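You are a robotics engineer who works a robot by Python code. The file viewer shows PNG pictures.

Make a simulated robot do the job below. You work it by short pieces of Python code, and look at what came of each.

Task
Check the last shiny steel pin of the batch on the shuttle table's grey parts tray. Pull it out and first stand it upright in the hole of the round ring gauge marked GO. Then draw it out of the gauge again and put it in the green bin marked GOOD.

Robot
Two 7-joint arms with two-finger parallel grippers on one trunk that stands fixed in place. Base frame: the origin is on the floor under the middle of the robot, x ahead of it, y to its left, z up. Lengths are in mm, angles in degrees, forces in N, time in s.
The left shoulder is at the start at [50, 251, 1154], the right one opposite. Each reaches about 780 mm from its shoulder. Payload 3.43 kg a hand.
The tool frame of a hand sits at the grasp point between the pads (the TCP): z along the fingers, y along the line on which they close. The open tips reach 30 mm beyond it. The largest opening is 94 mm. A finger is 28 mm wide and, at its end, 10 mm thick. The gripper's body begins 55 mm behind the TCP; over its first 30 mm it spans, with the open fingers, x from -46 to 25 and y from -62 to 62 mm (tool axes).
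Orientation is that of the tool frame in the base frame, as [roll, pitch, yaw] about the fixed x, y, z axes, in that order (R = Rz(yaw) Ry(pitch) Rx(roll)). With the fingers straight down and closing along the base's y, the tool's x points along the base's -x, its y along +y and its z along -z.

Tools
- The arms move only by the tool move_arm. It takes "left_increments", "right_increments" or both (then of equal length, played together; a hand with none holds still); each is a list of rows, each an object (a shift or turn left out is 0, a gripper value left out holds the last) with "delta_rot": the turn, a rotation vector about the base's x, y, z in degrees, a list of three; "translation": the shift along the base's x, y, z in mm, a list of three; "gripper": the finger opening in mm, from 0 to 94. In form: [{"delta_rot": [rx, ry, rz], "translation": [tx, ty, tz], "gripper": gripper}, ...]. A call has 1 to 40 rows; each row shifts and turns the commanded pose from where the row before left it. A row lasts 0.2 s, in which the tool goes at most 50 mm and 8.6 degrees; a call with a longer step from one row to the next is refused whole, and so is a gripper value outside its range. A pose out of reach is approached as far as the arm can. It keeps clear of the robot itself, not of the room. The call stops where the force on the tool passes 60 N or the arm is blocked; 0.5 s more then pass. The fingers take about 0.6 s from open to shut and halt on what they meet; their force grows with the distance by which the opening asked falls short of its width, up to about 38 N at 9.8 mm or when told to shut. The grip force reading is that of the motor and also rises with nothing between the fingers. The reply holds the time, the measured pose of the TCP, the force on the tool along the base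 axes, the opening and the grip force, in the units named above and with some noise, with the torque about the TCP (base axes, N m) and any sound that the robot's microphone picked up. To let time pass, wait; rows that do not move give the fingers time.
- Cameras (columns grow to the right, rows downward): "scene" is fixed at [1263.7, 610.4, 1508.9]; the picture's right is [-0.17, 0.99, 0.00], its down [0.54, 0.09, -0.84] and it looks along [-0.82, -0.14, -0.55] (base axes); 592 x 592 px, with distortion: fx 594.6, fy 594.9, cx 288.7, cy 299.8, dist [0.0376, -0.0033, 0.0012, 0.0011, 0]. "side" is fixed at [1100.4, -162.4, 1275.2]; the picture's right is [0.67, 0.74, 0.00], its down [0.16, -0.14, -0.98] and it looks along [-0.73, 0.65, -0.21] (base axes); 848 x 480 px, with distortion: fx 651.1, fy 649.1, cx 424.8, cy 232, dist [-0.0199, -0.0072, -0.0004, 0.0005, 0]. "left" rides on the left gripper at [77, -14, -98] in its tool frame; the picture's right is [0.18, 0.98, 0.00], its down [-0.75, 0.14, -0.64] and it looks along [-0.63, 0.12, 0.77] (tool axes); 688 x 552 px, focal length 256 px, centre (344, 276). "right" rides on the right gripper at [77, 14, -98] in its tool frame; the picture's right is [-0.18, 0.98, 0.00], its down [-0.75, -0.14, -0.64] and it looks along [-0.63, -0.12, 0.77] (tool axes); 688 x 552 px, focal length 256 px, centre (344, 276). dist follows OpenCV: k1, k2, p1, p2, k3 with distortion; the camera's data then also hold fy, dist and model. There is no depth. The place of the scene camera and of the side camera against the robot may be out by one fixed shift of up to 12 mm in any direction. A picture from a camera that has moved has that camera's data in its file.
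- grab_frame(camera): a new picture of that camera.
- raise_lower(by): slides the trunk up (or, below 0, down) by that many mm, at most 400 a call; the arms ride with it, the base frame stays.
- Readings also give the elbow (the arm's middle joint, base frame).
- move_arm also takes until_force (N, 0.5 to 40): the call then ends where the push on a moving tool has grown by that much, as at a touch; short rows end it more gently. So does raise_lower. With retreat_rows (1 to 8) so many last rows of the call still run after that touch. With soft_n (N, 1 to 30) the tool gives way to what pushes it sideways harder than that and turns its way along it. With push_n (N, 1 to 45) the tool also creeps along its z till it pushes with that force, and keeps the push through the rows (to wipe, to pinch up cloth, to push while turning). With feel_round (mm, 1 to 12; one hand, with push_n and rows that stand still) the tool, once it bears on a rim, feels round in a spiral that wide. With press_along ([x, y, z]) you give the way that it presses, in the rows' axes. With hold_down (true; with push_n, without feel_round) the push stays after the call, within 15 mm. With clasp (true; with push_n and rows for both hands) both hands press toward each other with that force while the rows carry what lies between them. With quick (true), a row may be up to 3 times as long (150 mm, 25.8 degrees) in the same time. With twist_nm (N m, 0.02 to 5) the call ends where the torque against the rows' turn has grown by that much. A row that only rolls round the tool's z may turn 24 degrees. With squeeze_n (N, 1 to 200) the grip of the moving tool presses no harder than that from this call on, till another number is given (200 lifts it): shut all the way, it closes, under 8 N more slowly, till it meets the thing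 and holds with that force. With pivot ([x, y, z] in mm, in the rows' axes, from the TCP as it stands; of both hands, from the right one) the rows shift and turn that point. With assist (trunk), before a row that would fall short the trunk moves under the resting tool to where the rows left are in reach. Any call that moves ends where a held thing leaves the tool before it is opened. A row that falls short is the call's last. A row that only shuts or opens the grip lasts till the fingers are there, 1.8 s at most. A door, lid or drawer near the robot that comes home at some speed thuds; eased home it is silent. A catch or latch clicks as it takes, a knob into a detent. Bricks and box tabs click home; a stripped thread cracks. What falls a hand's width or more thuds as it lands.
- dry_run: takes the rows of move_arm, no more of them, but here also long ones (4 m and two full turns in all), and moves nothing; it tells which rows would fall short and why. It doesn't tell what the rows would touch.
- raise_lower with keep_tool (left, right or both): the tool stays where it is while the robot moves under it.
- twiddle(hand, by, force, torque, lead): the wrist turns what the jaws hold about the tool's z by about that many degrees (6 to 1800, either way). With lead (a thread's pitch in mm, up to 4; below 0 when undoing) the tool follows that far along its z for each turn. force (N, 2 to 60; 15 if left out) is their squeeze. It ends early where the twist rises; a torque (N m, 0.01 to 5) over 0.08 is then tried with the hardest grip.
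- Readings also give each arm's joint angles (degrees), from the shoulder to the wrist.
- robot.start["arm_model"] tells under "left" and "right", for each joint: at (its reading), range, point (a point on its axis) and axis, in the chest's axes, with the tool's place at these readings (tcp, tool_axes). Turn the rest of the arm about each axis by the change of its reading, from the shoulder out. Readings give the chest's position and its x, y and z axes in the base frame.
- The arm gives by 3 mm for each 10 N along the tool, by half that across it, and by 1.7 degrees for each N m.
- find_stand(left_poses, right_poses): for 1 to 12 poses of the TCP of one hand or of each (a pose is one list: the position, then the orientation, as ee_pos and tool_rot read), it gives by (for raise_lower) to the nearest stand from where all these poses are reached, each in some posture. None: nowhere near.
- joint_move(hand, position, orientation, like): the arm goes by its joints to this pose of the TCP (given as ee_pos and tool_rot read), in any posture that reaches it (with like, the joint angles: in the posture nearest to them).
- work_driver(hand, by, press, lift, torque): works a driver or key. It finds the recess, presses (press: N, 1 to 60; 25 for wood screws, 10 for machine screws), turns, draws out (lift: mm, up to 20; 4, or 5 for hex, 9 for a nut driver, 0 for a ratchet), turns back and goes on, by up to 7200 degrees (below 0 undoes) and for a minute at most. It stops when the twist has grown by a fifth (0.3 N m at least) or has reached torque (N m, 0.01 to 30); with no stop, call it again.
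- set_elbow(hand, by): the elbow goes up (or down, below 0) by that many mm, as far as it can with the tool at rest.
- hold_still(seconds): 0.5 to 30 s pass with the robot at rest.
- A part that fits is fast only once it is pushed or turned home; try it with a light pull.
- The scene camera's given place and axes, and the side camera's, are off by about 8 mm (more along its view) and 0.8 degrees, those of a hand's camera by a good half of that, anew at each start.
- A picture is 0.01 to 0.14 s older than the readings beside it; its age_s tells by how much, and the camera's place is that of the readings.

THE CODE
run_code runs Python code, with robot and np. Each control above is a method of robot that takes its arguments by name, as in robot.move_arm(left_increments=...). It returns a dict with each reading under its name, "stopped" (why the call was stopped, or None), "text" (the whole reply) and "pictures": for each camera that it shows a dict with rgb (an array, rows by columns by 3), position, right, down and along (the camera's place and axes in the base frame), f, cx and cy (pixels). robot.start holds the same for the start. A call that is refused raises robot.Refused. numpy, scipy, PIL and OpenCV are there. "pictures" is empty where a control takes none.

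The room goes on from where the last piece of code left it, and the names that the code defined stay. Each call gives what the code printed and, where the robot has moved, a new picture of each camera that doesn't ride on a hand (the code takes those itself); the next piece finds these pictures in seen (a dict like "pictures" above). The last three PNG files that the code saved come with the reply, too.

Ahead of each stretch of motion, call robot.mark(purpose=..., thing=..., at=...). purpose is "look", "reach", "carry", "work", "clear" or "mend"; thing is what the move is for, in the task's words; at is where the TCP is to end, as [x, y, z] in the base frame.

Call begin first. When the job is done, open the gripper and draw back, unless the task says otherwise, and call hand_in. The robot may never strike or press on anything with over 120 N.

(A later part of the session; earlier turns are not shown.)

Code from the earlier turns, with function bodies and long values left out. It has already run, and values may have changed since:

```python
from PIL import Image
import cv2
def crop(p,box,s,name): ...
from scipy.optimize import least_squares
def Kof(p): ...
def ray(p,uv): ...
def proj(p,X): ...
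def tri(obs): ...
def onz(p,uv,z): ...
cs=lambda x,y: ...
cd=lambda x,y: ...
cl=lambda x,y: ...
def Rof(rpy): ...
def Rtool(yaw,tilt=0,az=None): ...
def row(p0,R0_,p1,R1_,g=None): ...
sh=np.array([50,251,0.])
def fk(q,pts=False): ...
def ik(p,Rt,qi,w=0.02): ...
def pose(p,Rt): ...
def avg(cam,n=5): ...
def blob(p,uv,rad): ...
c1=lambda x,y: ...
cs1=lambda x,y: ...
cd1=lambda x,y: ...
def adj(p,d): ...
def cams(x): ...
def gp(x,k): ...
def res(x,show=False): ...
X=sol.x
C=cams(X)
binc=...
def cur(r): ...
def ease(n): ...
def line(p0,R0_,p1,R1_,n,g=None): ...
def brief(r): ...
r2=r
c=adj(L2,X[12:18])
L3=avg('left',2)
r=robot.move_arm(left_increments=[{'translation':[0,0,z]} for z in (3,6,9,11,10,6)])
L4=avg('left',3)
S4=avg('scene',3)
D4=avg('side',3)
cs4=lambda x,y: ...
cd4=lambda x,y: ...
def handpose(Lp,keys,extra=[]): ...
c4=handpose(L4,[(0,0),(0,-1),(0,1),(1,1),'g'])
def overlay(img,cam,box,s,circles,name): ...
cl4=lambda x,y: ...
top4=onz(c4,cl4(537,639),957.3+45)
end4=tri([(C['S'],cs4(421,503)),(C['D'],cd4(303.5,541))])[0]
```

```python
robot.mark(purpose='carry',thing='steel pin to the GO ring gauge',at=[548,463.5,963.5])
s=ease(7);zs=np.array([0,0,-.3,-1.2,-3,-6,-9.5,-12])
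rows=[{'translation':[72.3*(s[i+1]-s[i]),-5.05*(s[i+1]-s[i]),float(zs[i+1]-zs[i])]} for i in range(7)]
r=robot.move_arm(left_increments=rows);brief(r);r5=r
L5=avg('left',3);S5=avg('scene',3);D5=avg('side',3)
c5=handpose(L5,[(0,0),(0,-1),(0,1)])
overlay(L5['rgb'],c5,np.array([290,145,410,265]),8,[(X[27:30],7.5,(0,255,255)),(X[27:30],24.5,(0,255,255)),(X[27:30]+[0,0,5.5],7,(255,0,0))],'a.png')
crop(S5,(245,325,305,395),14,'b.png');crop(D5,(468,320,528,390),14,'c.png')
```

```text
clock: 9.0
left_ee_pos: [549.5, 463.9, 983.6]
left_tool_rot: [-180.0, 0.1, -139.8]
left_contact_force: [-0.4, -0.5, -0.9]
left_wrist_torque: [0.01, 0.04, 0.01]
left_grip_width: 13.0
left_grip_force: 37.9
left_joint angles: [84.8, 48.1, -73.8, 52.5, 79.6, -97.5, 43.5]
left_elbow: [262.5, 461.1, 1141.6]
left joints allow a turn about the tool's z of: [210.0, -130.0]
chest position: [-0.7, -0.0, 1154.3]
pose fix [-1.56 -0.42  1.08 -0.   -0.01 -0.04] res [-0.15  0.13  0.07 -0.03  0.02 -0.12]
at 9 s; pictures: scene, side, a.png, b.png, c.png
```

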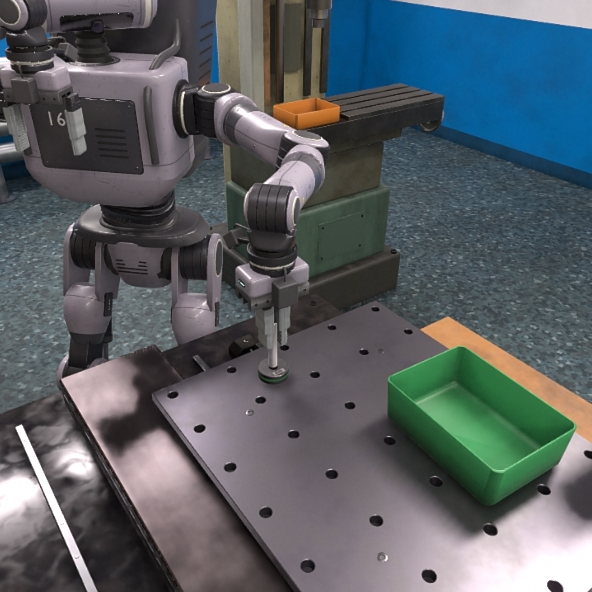

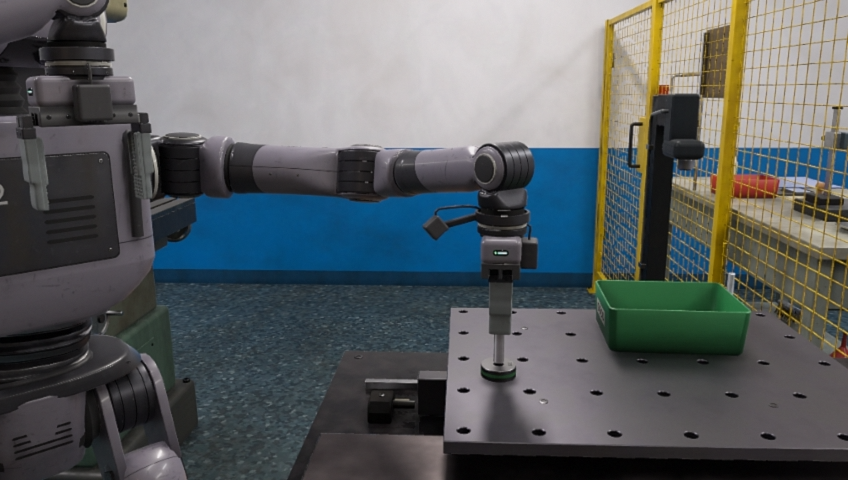

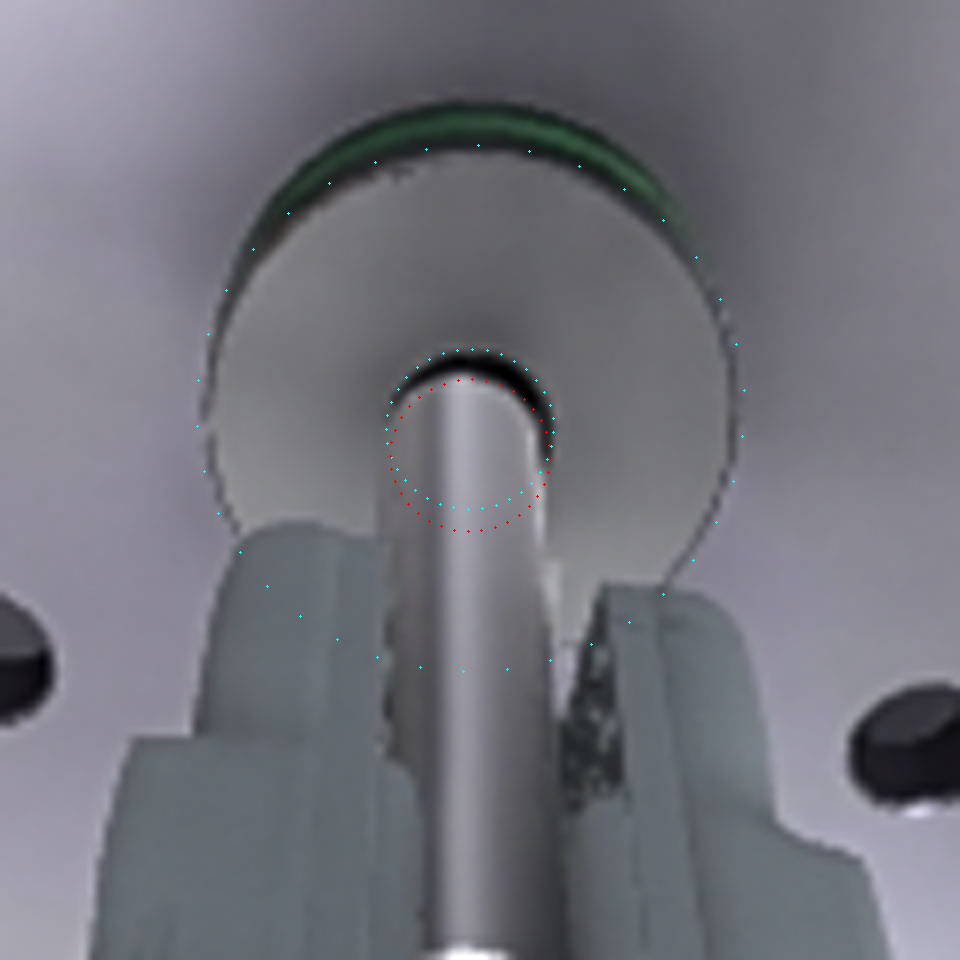

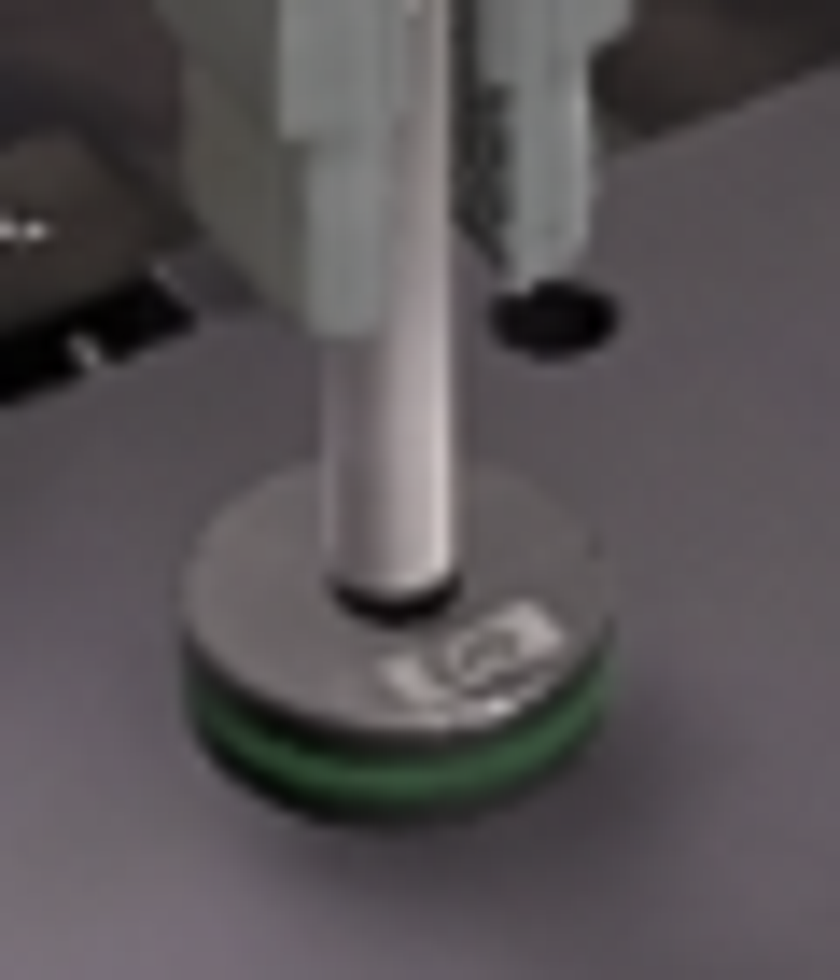

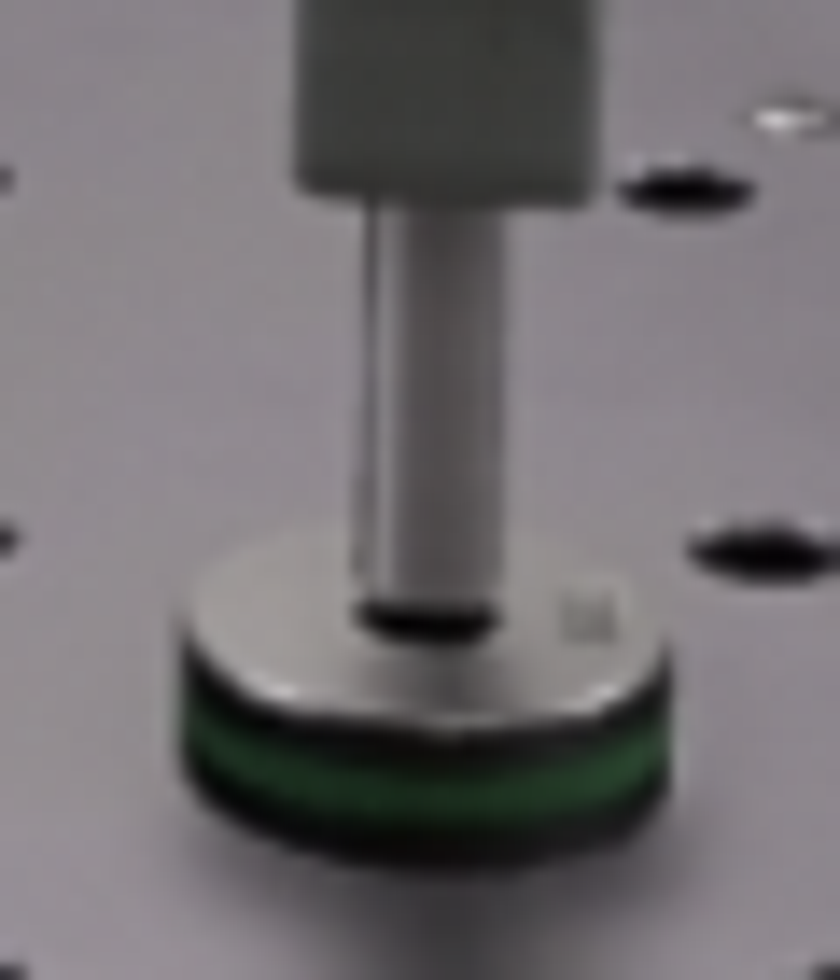

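```python
rows=[{'translation':[-0.45,0.35,-2]}]+[{'translation':[0,0,-z]} for z in (2,2,2.5,3,3,2.5,2,1.5,1.2,1,1)]
r=robot.move_arm(left_increments=rows,until_force=5);brief(r);r6=r
L6=avg('left',3);S6=avg('scene',3);D6=avg('side',3)
c6=handpose(L6,[(0,0),(0,-1),(0,1)]);print(c6['position']-c5['position'],c6['position']-c4['position'])
overlay(L6['rgb'],c6,np.array([290,145,410,265]),8,[(X[27:30],7.5,(0,255,255)),(X[27:30],24.5,(0,255,255))],'a.png')
crop(S6,(245,325,305,395),14,'b.png');crop(D6,(468,320,528,390),14,'c.png')
```

```text
clock: 10.4
left_ee_pos: [547.7, 464.1, 981.6]
left_tool_rot: [-180.0, 0.1, -139.8]
left_contact_force: [0.2, -0.1, 1.1]
left_wrist_torque: [0.0, 0.01, 0.01]
left_grip_width: 13.0
left_grip_force: 38.6
left_joint angles: [84.2, 48.6, -73.6, 53.2, 79.6, -97.2, 43.7]
left_elbow: [259.5, 460.8, 1140.5]
left joints allow a turn about the tool's z of: [210.0, -130.0]
chest position: [-0.9, -0.1, 1154.3]
stopped in row 5 (left hand): the force on the tool changed by as much as was asked; the commanded pose now lies on the row's line, as far along as the tool got
pose fix [-0.97 -0.66  0.33  0.01  0.03 -0.07] res [-0.3   0.05  0.09  0.02  0.08 -0.12]
[-2.08  1.26 -3.3 ] [ 71.75  -4.2  -16.58]
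at 10 s; pictures: scene, side, a.png, b.png, c.png
```

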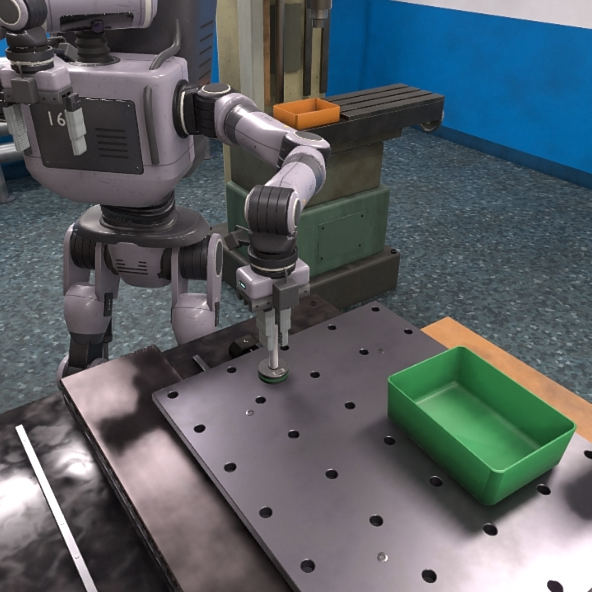

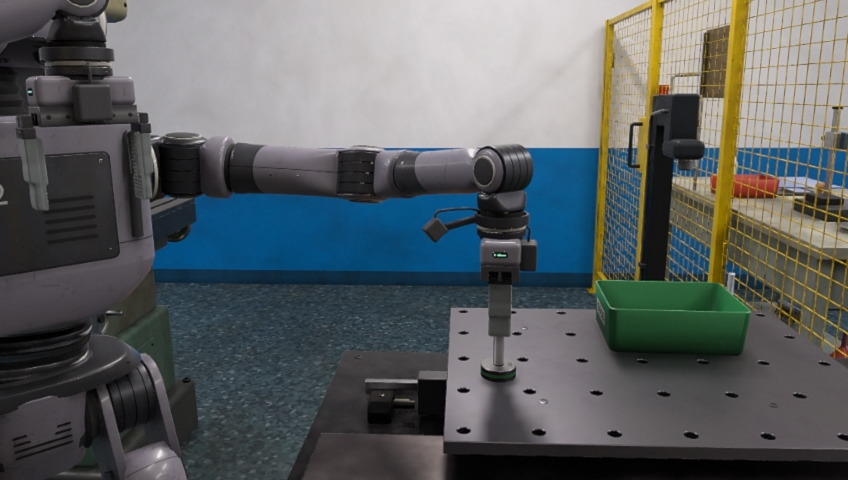

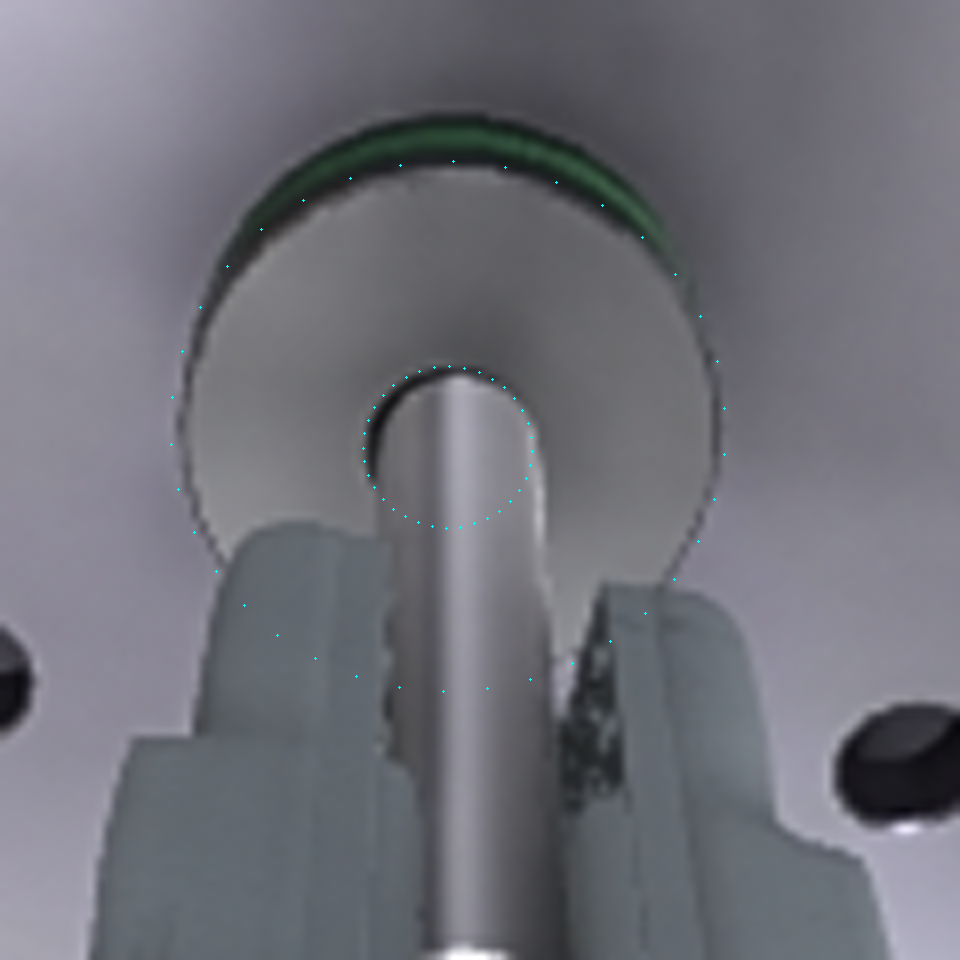

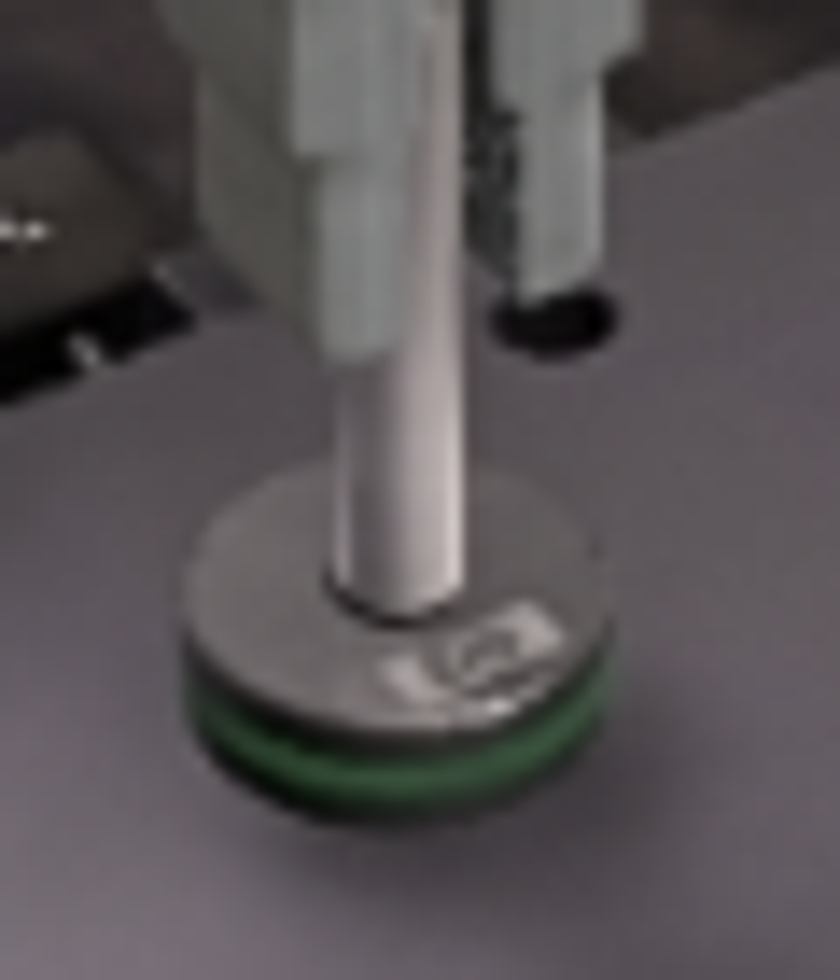

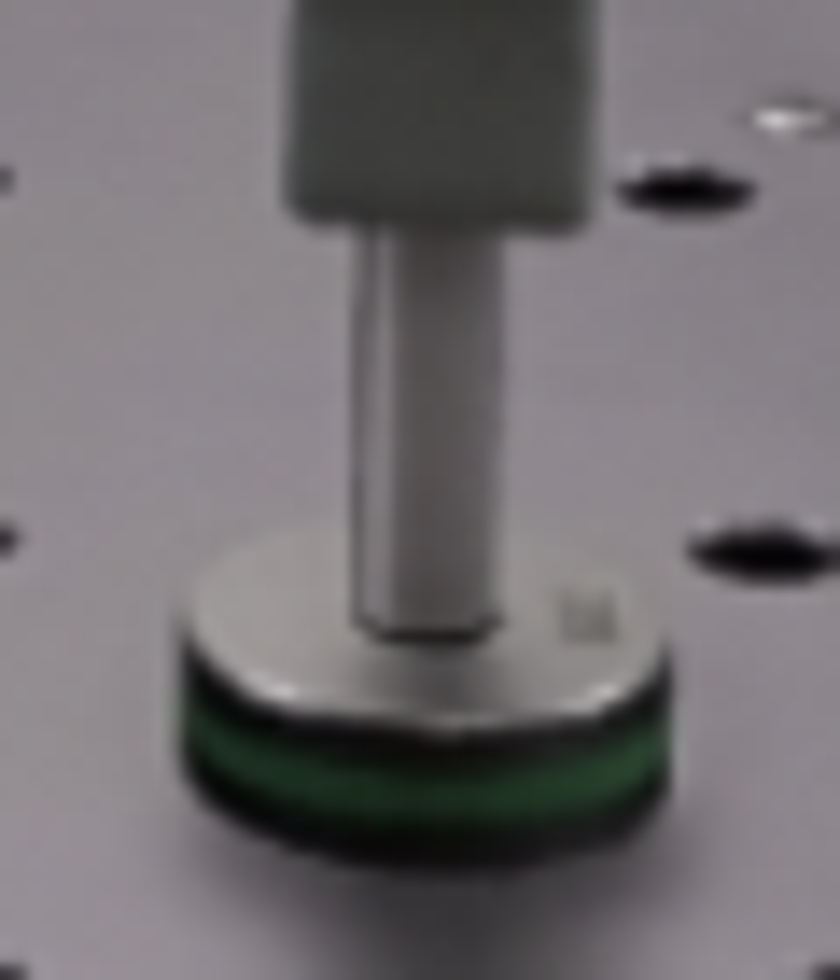

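```python
r=robot.move_arm(left_increments=[{'translation':[0.95,-0.65,0.2]}]);brief(r);r7=r
L7=avg('left',3);S7=avg('scene',3);D7=avg('side',3)
c7=handpose(L7,[(0,0),(0,-1),(0,1)]);print(c7['position']-c6['position'])
overlay(L7['rgb'],c7,np.array([290,145,410,265]),8,[(X[27:30],7.5,(0,255,255)),(X[27:30],24.5,(0,255,255))],'a.png')
crop(S7,(245,325,305,395),14,'b.png');crop(D7,(468,320,528,390),14,'c.png')
```

```text
clock: 10.8
left_ee_pos: [548.1, 464.2, 982.0]
left_tool_rot: [-180.0, 0.0, -139.8]
left_contact_force: [-0.7, 0.2, 1.6]
left_wrist_torque: [-0.01, 0.05, -0.01]
left_grip_width: 13.0
left_grip_force: 37.5
left_joint angles: [84.3, 48.3, -73.6, 52.6, 79.5, -97.2, 43.4]
left_elbow: [262.9, 459.6, 1136.6]
left joints allow a turn about the tool's z of: [210.0, -130.0]
chest position: [-1.0, -0.1, 1154.3]
pose fix [-1.33  0.12  1.95 -0.02  0.02 -0.1 ] res [-0.21  0.02  0.07  0.09  0.05 -0.12]
[1.21 0.04 0.28]
at 11 s; pictures: scene, side, a.png, b.png, c.png
```

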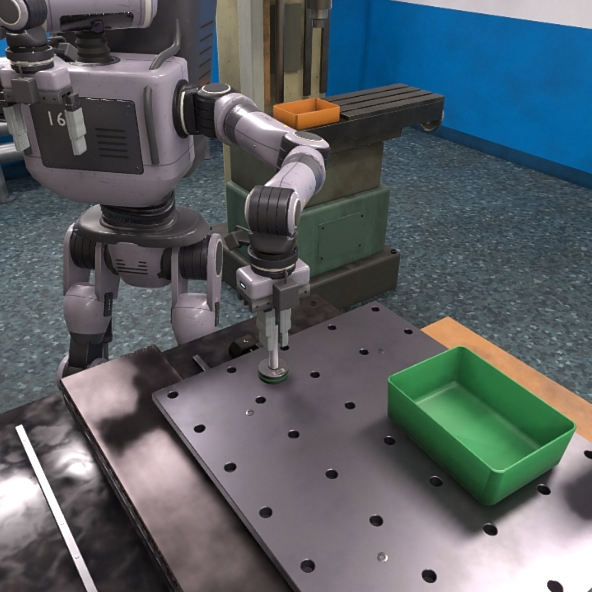

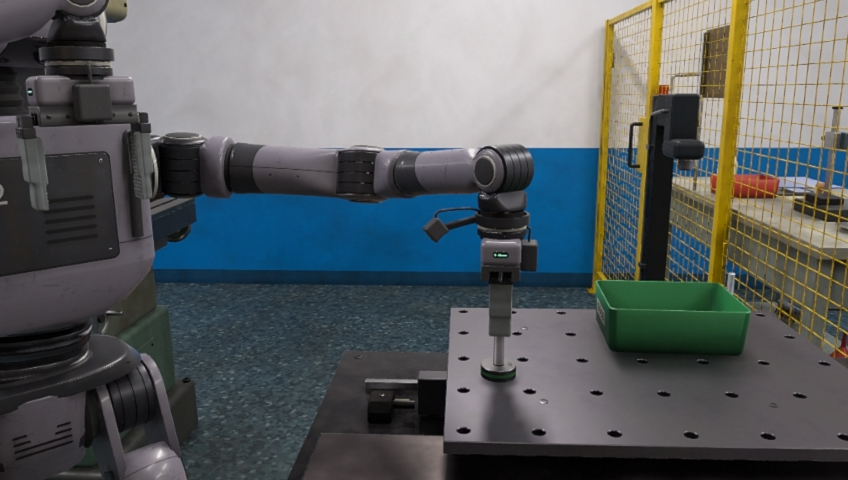

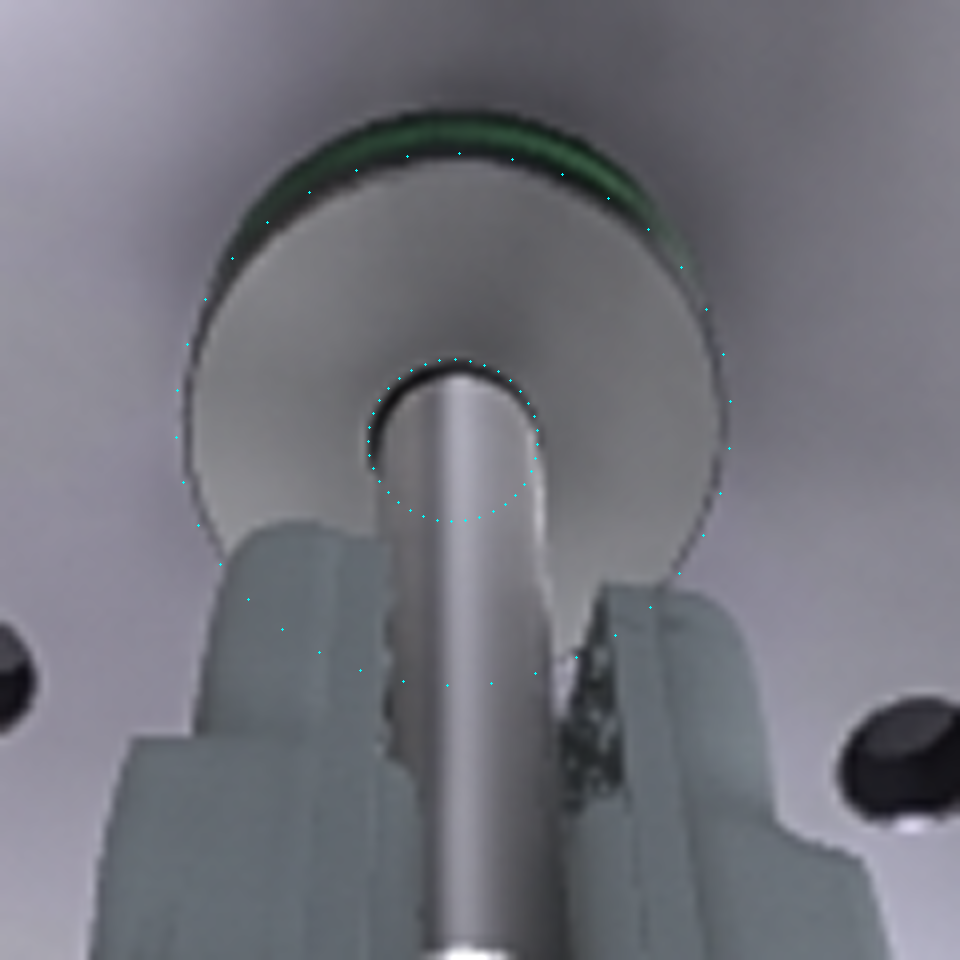

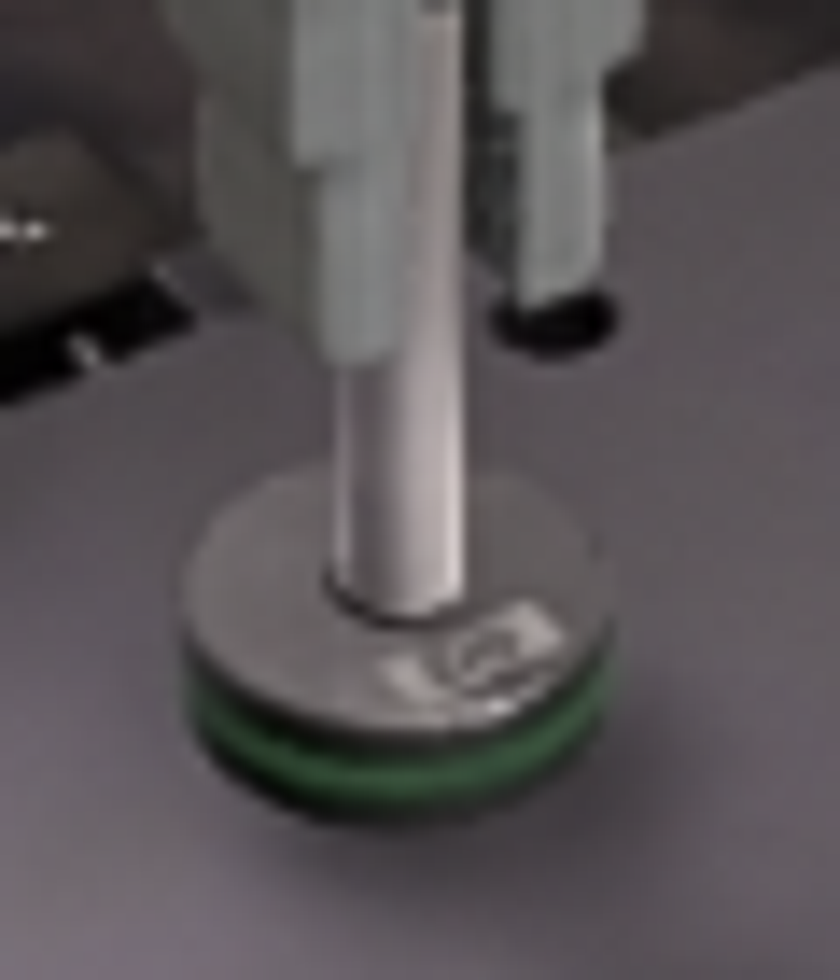

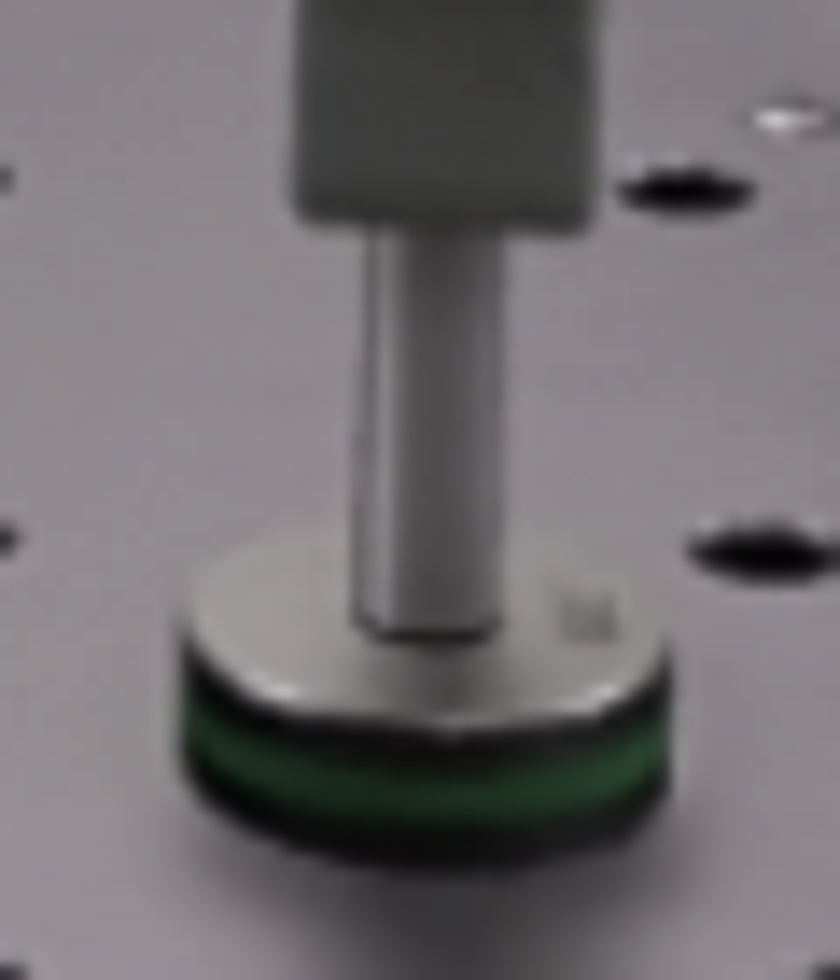

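```python
rows=[{'translation':[0.3,-0.5,0.4]},{'translation':[0,0,-0.2]}]+[{'translation':[0,0,-z]} for z in (0.8,1.5,2.5,3,3,2.5,2,1.5,1.2,1,1,1)]
r=robot.move_arm(left_increments=rows,until_force=5);brief(r);r8=r
L8=avg('left',3);S8=avg('scene',3);D8=avg('side',3)
c8=handpose(L8,[(0,0),(0,-1),(0,1)]);print(c8['position']-c7['position'])
overlay(L8['rgb'],c8,np.array([290,145,410,265]),8,[(X[27:30],7.5,(0,255,255)),(X[27:30],24.5,(0,255,255))],'a.png')
crop(S8,(245,325,305,395),14,'b.png');crop(D8,(468,320,528,390),14,'c.png')
```

```text
clock: 12.5
left_ee_pos: [549.3, 461.4, 981.5]
left_tool_rot: [-180.0, 0.2, -139.8]
left_contact_force: [-0.9, -0.4, 0.0]
left_wrist_torque: [-0.03, -0.02, 0.0]
left_grip_width: 13.0
left_grip_force: 38.1
left_joint angles: [84.1, 48.2, -73.3, 53.0, 79.3, -97.2, 43.7]
left_elbow: [262.9, 459.6, 1136.6]
left joints allow a turn about the tool's z of: [210.0, -130.0]
chest position: [-1.0, -0.2, 1154.2]
stopped in row 6 (left hand): the force on the tool changed by as much as was asked; the commanded pose now lies on the row's line, as far along as the tool got
pose fix [-2.65 -0.4   0.57  0.    0.   -0.06] res [-0.25  0.12  0.08 -0.02  0.06 -0.13]
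[ 0.21 -1.93 -0.27]
at 13 s; pictures: scene, side, a.png, b.png, c.png
```

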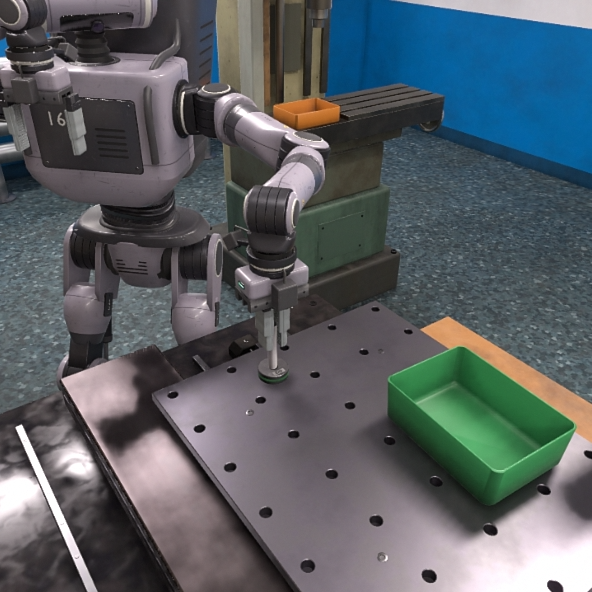

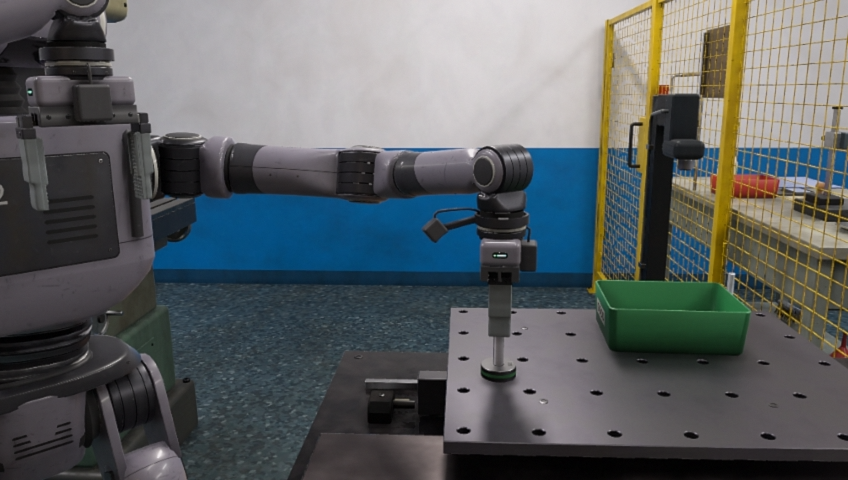

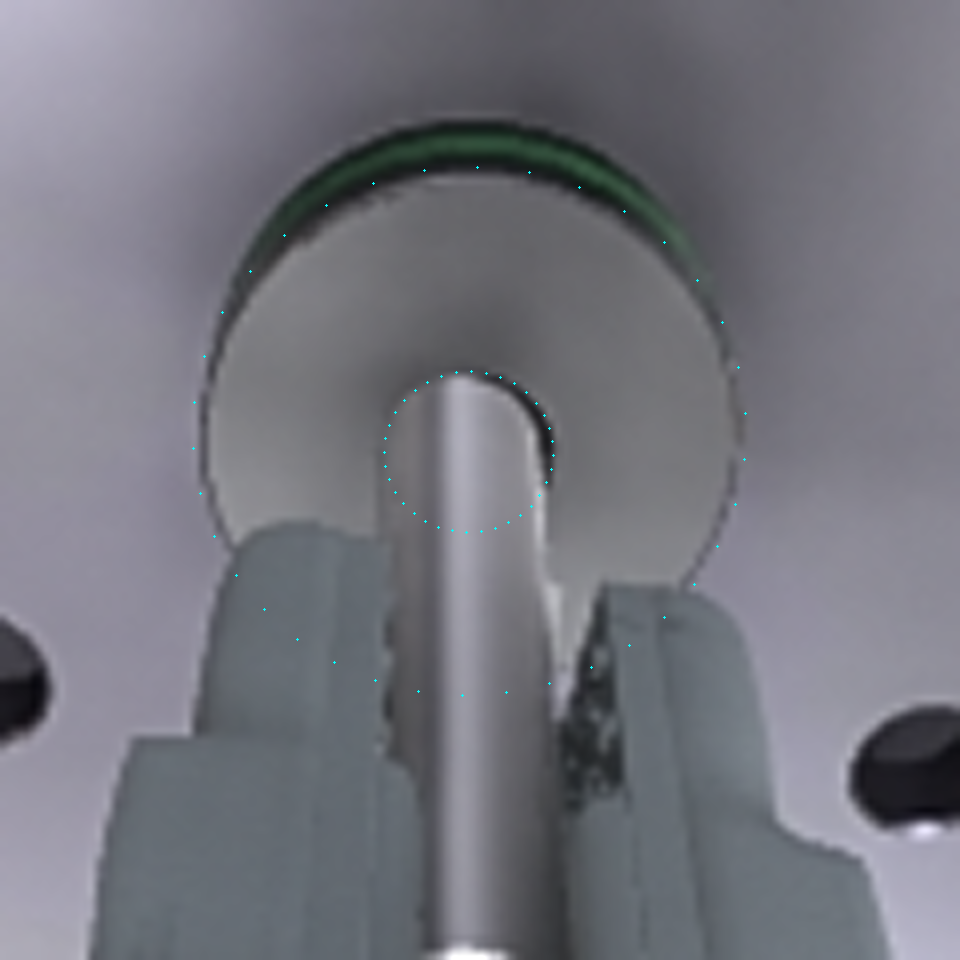

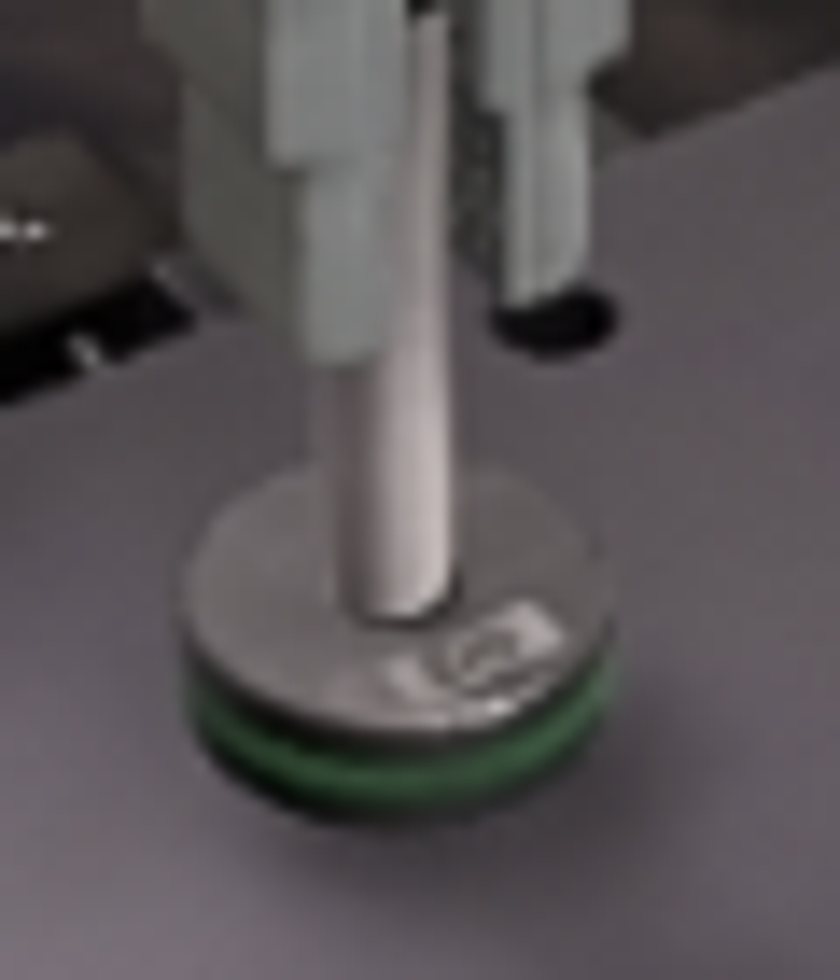

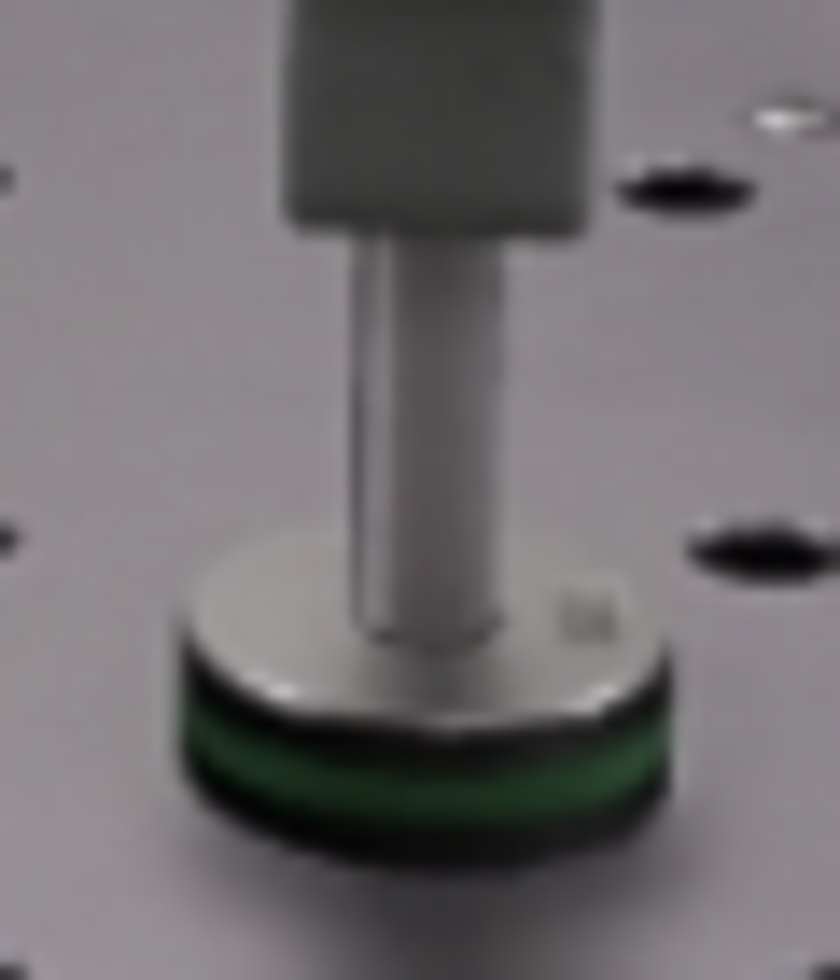

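```python
robot.mark(purpose='work',thing='steel pin into the hole of the GO ring gauge',at=[548.5,463,965])
r=robot.move_arm(left_increments=[{'translation':[0,0,0]}]*2,push_n=8,feel_round=2);brief(r);r9=r
L9=avg('left',3);S9=avg('scene',3);D9=avg('side',3)
c9=handpose(L9,[(0,0),(0,-1),(0,1)]);print(c9['position']-c8['position'])
overlay(L9['rgb'],c9,np.array([290,145,410,265]),8,[(X[27:30],7.5,(0,255,255)),(X[27:30],24.5,(0,255,255))],'a.png')
crop(S9,(245,325,305,395),14,'b.png');crop(D9,(468,320,528,390),14,'c.png')
```

```text
clock: 18.2
left_ee_pos: [547.5, 465.1, 966.2]
left_tool_rot: [179.9, 0.0, -139.8]
left_contact_force: [0.1, -0.5, 1.7]
left_mean force: [0.1, 0.14, 4.36]
left_wrist_torque: [0.02, 0.06, 0.02]
left_grip_width: 12.9
left_grip_force: 38.1
left_joint angles: [82.0, 48.7, -72.7, 53.3, 78.9, -95.9, 43.5]
left_elbow: [260.1, 461.1, 1130.2]
left joints allow a turn about the tool's z of: [210.0, -130.0]
the left tool went since the first touch: [-2.1, 2.2, -15.1]
chest position: [-1.2, -0.3, 1154.2]
stopped in row 2 (left hand): it sank and bears again, or is held from two sides; the commanded pose is now the measured one
pose fix [-0.05 -1.91  1.51  0.01 -0.01  0.03] res [-0.2   0.09  0.15 -0.13  0.02 -0.02]
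[ -2.24   2.6  -15.02]
at 18 s; pictures: scene, side, a.png, b.png, c.png
```

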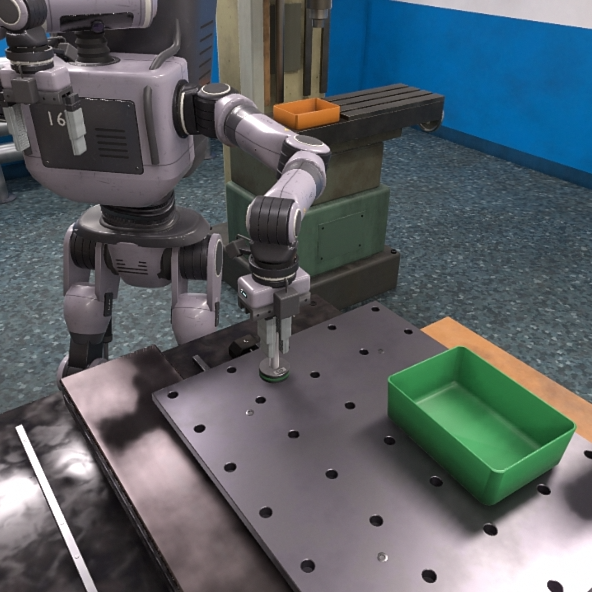

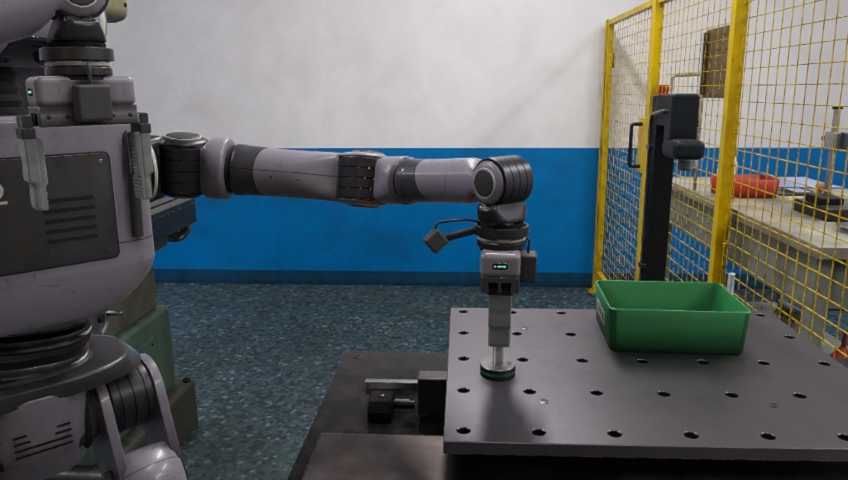

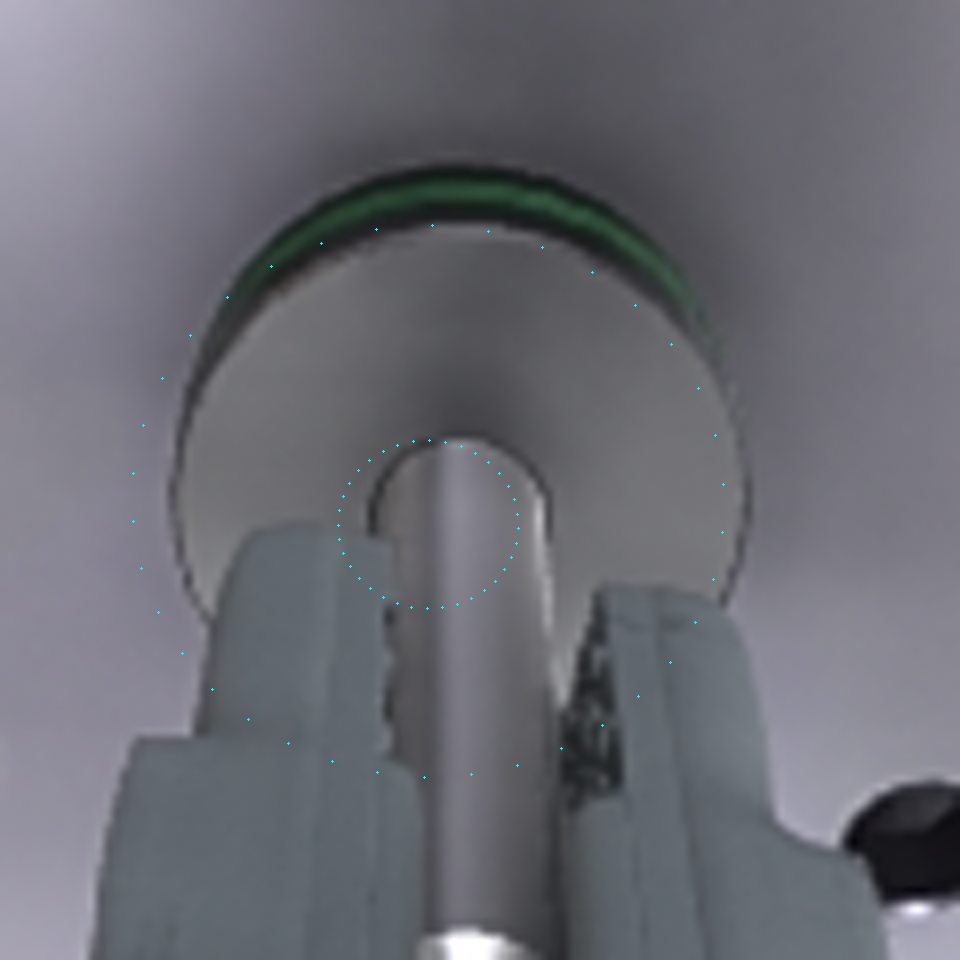

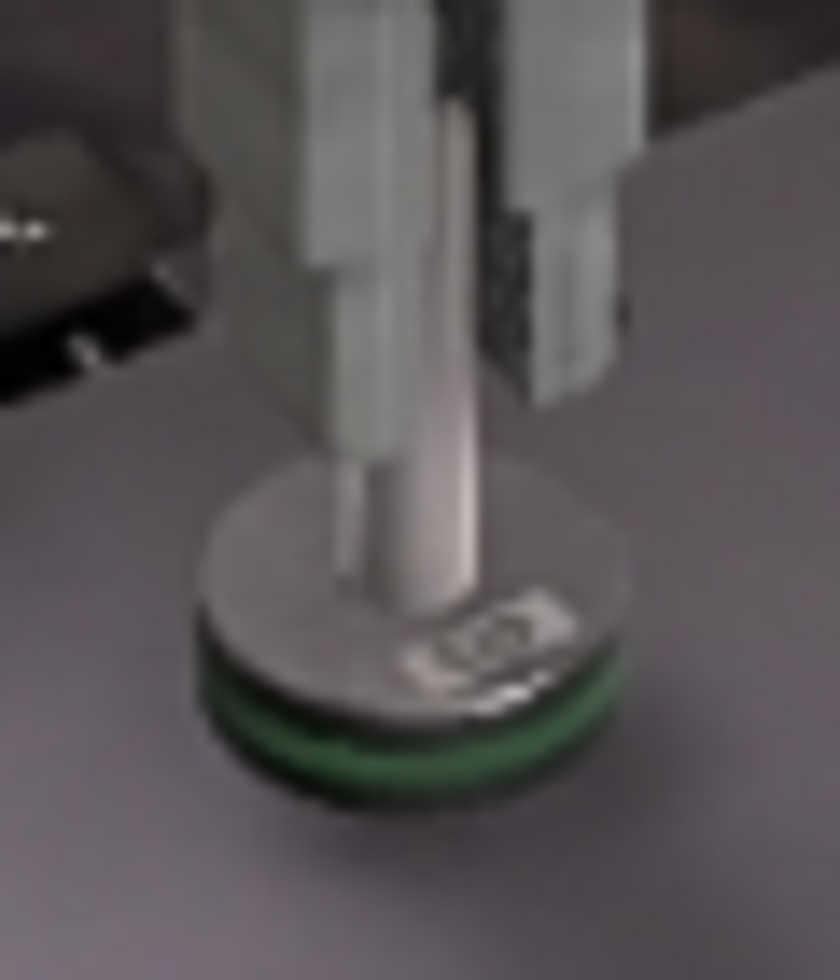

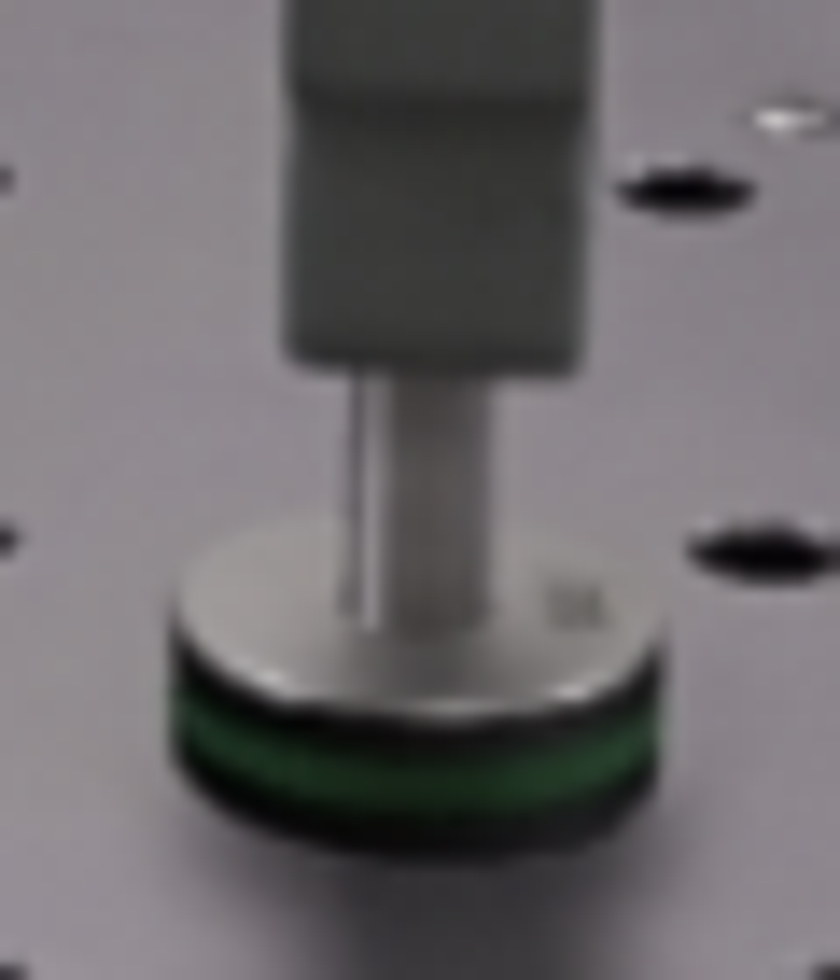

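```python
robot.mark(purpose='clear',thing='steel pin, left standing in the GO ring gauge',at=[547.5,465,966])
r=robot.move_arm(left_increments=[{'gripper':28}])
r=robot.hold_still(seconds=1.5);brief(r);r10=r
L10=avg('left',3);S10=avg('scene',3);D10=avg('side',3)
crop(L10,(240,150,440,350),5,'a.png');crop(S10,(245,315,305,395),12,'b.png');crop(D10,(468,320,528,390),14,'c.png')
pc,Rc=cur(r10)
nearm=(binc[0]+binc[1])/2;farm=(binc[2]+binc[3])/2
ub=(farm-nearm)*[1,1,0];print('bin len',np.linalg.norm(ub),'wid',np.linalg.norm(binc[0]-binc[1]));ub/=np.linalg.norm(ub);print(nearm,ub,np.degrees(np.arctan2(ub[1],ub[0])),np.linalg.norm((nearm-sh)[:2]))
for t,dd,z in ((45,35,955),(45,45,955),(50,35,955),(50,45,955),(50,55,955),(55,45,955),(55,60,955)):
    tgt=nearm*[1,1,0]+ub*dd+[0,0,z]
    way=[(pc,Rc),(pc+[0,0,40],Rc),(tgt+[0,0,80]-ub*25,Rtool(40,t)),(tgt,Rtool(40,t))]
    print(t,dd,tgt,robot.dry_run(left_increments=[row(*way[i],*way[i+1]) for i in range(3)])['text'])
```

```text
clock: 20.5
left_ee_pos: [546.6, 464.5, 965.0]
left_tool_rot: [179.9, 0.0, -139.8]
left_contact_force: [-0.6, 0.4, -0.4]
left_mean force: [-0.24, -0.09, 0.23]
left_wrist_torque: [0.01, 0.02, -0.03]
left_grip_width: 27.7
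left_grip_force: 0.0
left_joint angles: [81.9, 48.8, -72.7, 53.5, 78.9, -95.8, 43.6]
left_elbow: [258.7, 459.3, 1128.3]
chest position: [-0.9, -0.1, 1154.3]
bin len 196.80786831087562 wid 142.80460424574954
[553.86 692.81 953.9 ] [0.77 0.64 0.  ] 39.53189693588744 670.1287793310202
45 35 [580.86 715.09 955.  ] every row is in reach
45 45 [588.57 721.45 955.  ] every row is in reach
50 35 [580.86 715.09 955.  ] every row is in reach
50 45 [588.57 721.45 955.  ] every row is in reach
50 55 [596.28 727.82 955.  ] every row is in reach
55 45 [588.57 721.45 955.  ] every row is in reach
55 60 [600.14 731.   955.  ] every row is in reach
at 21 s; pictures: scene, side, a.png, b.png, c.png
```

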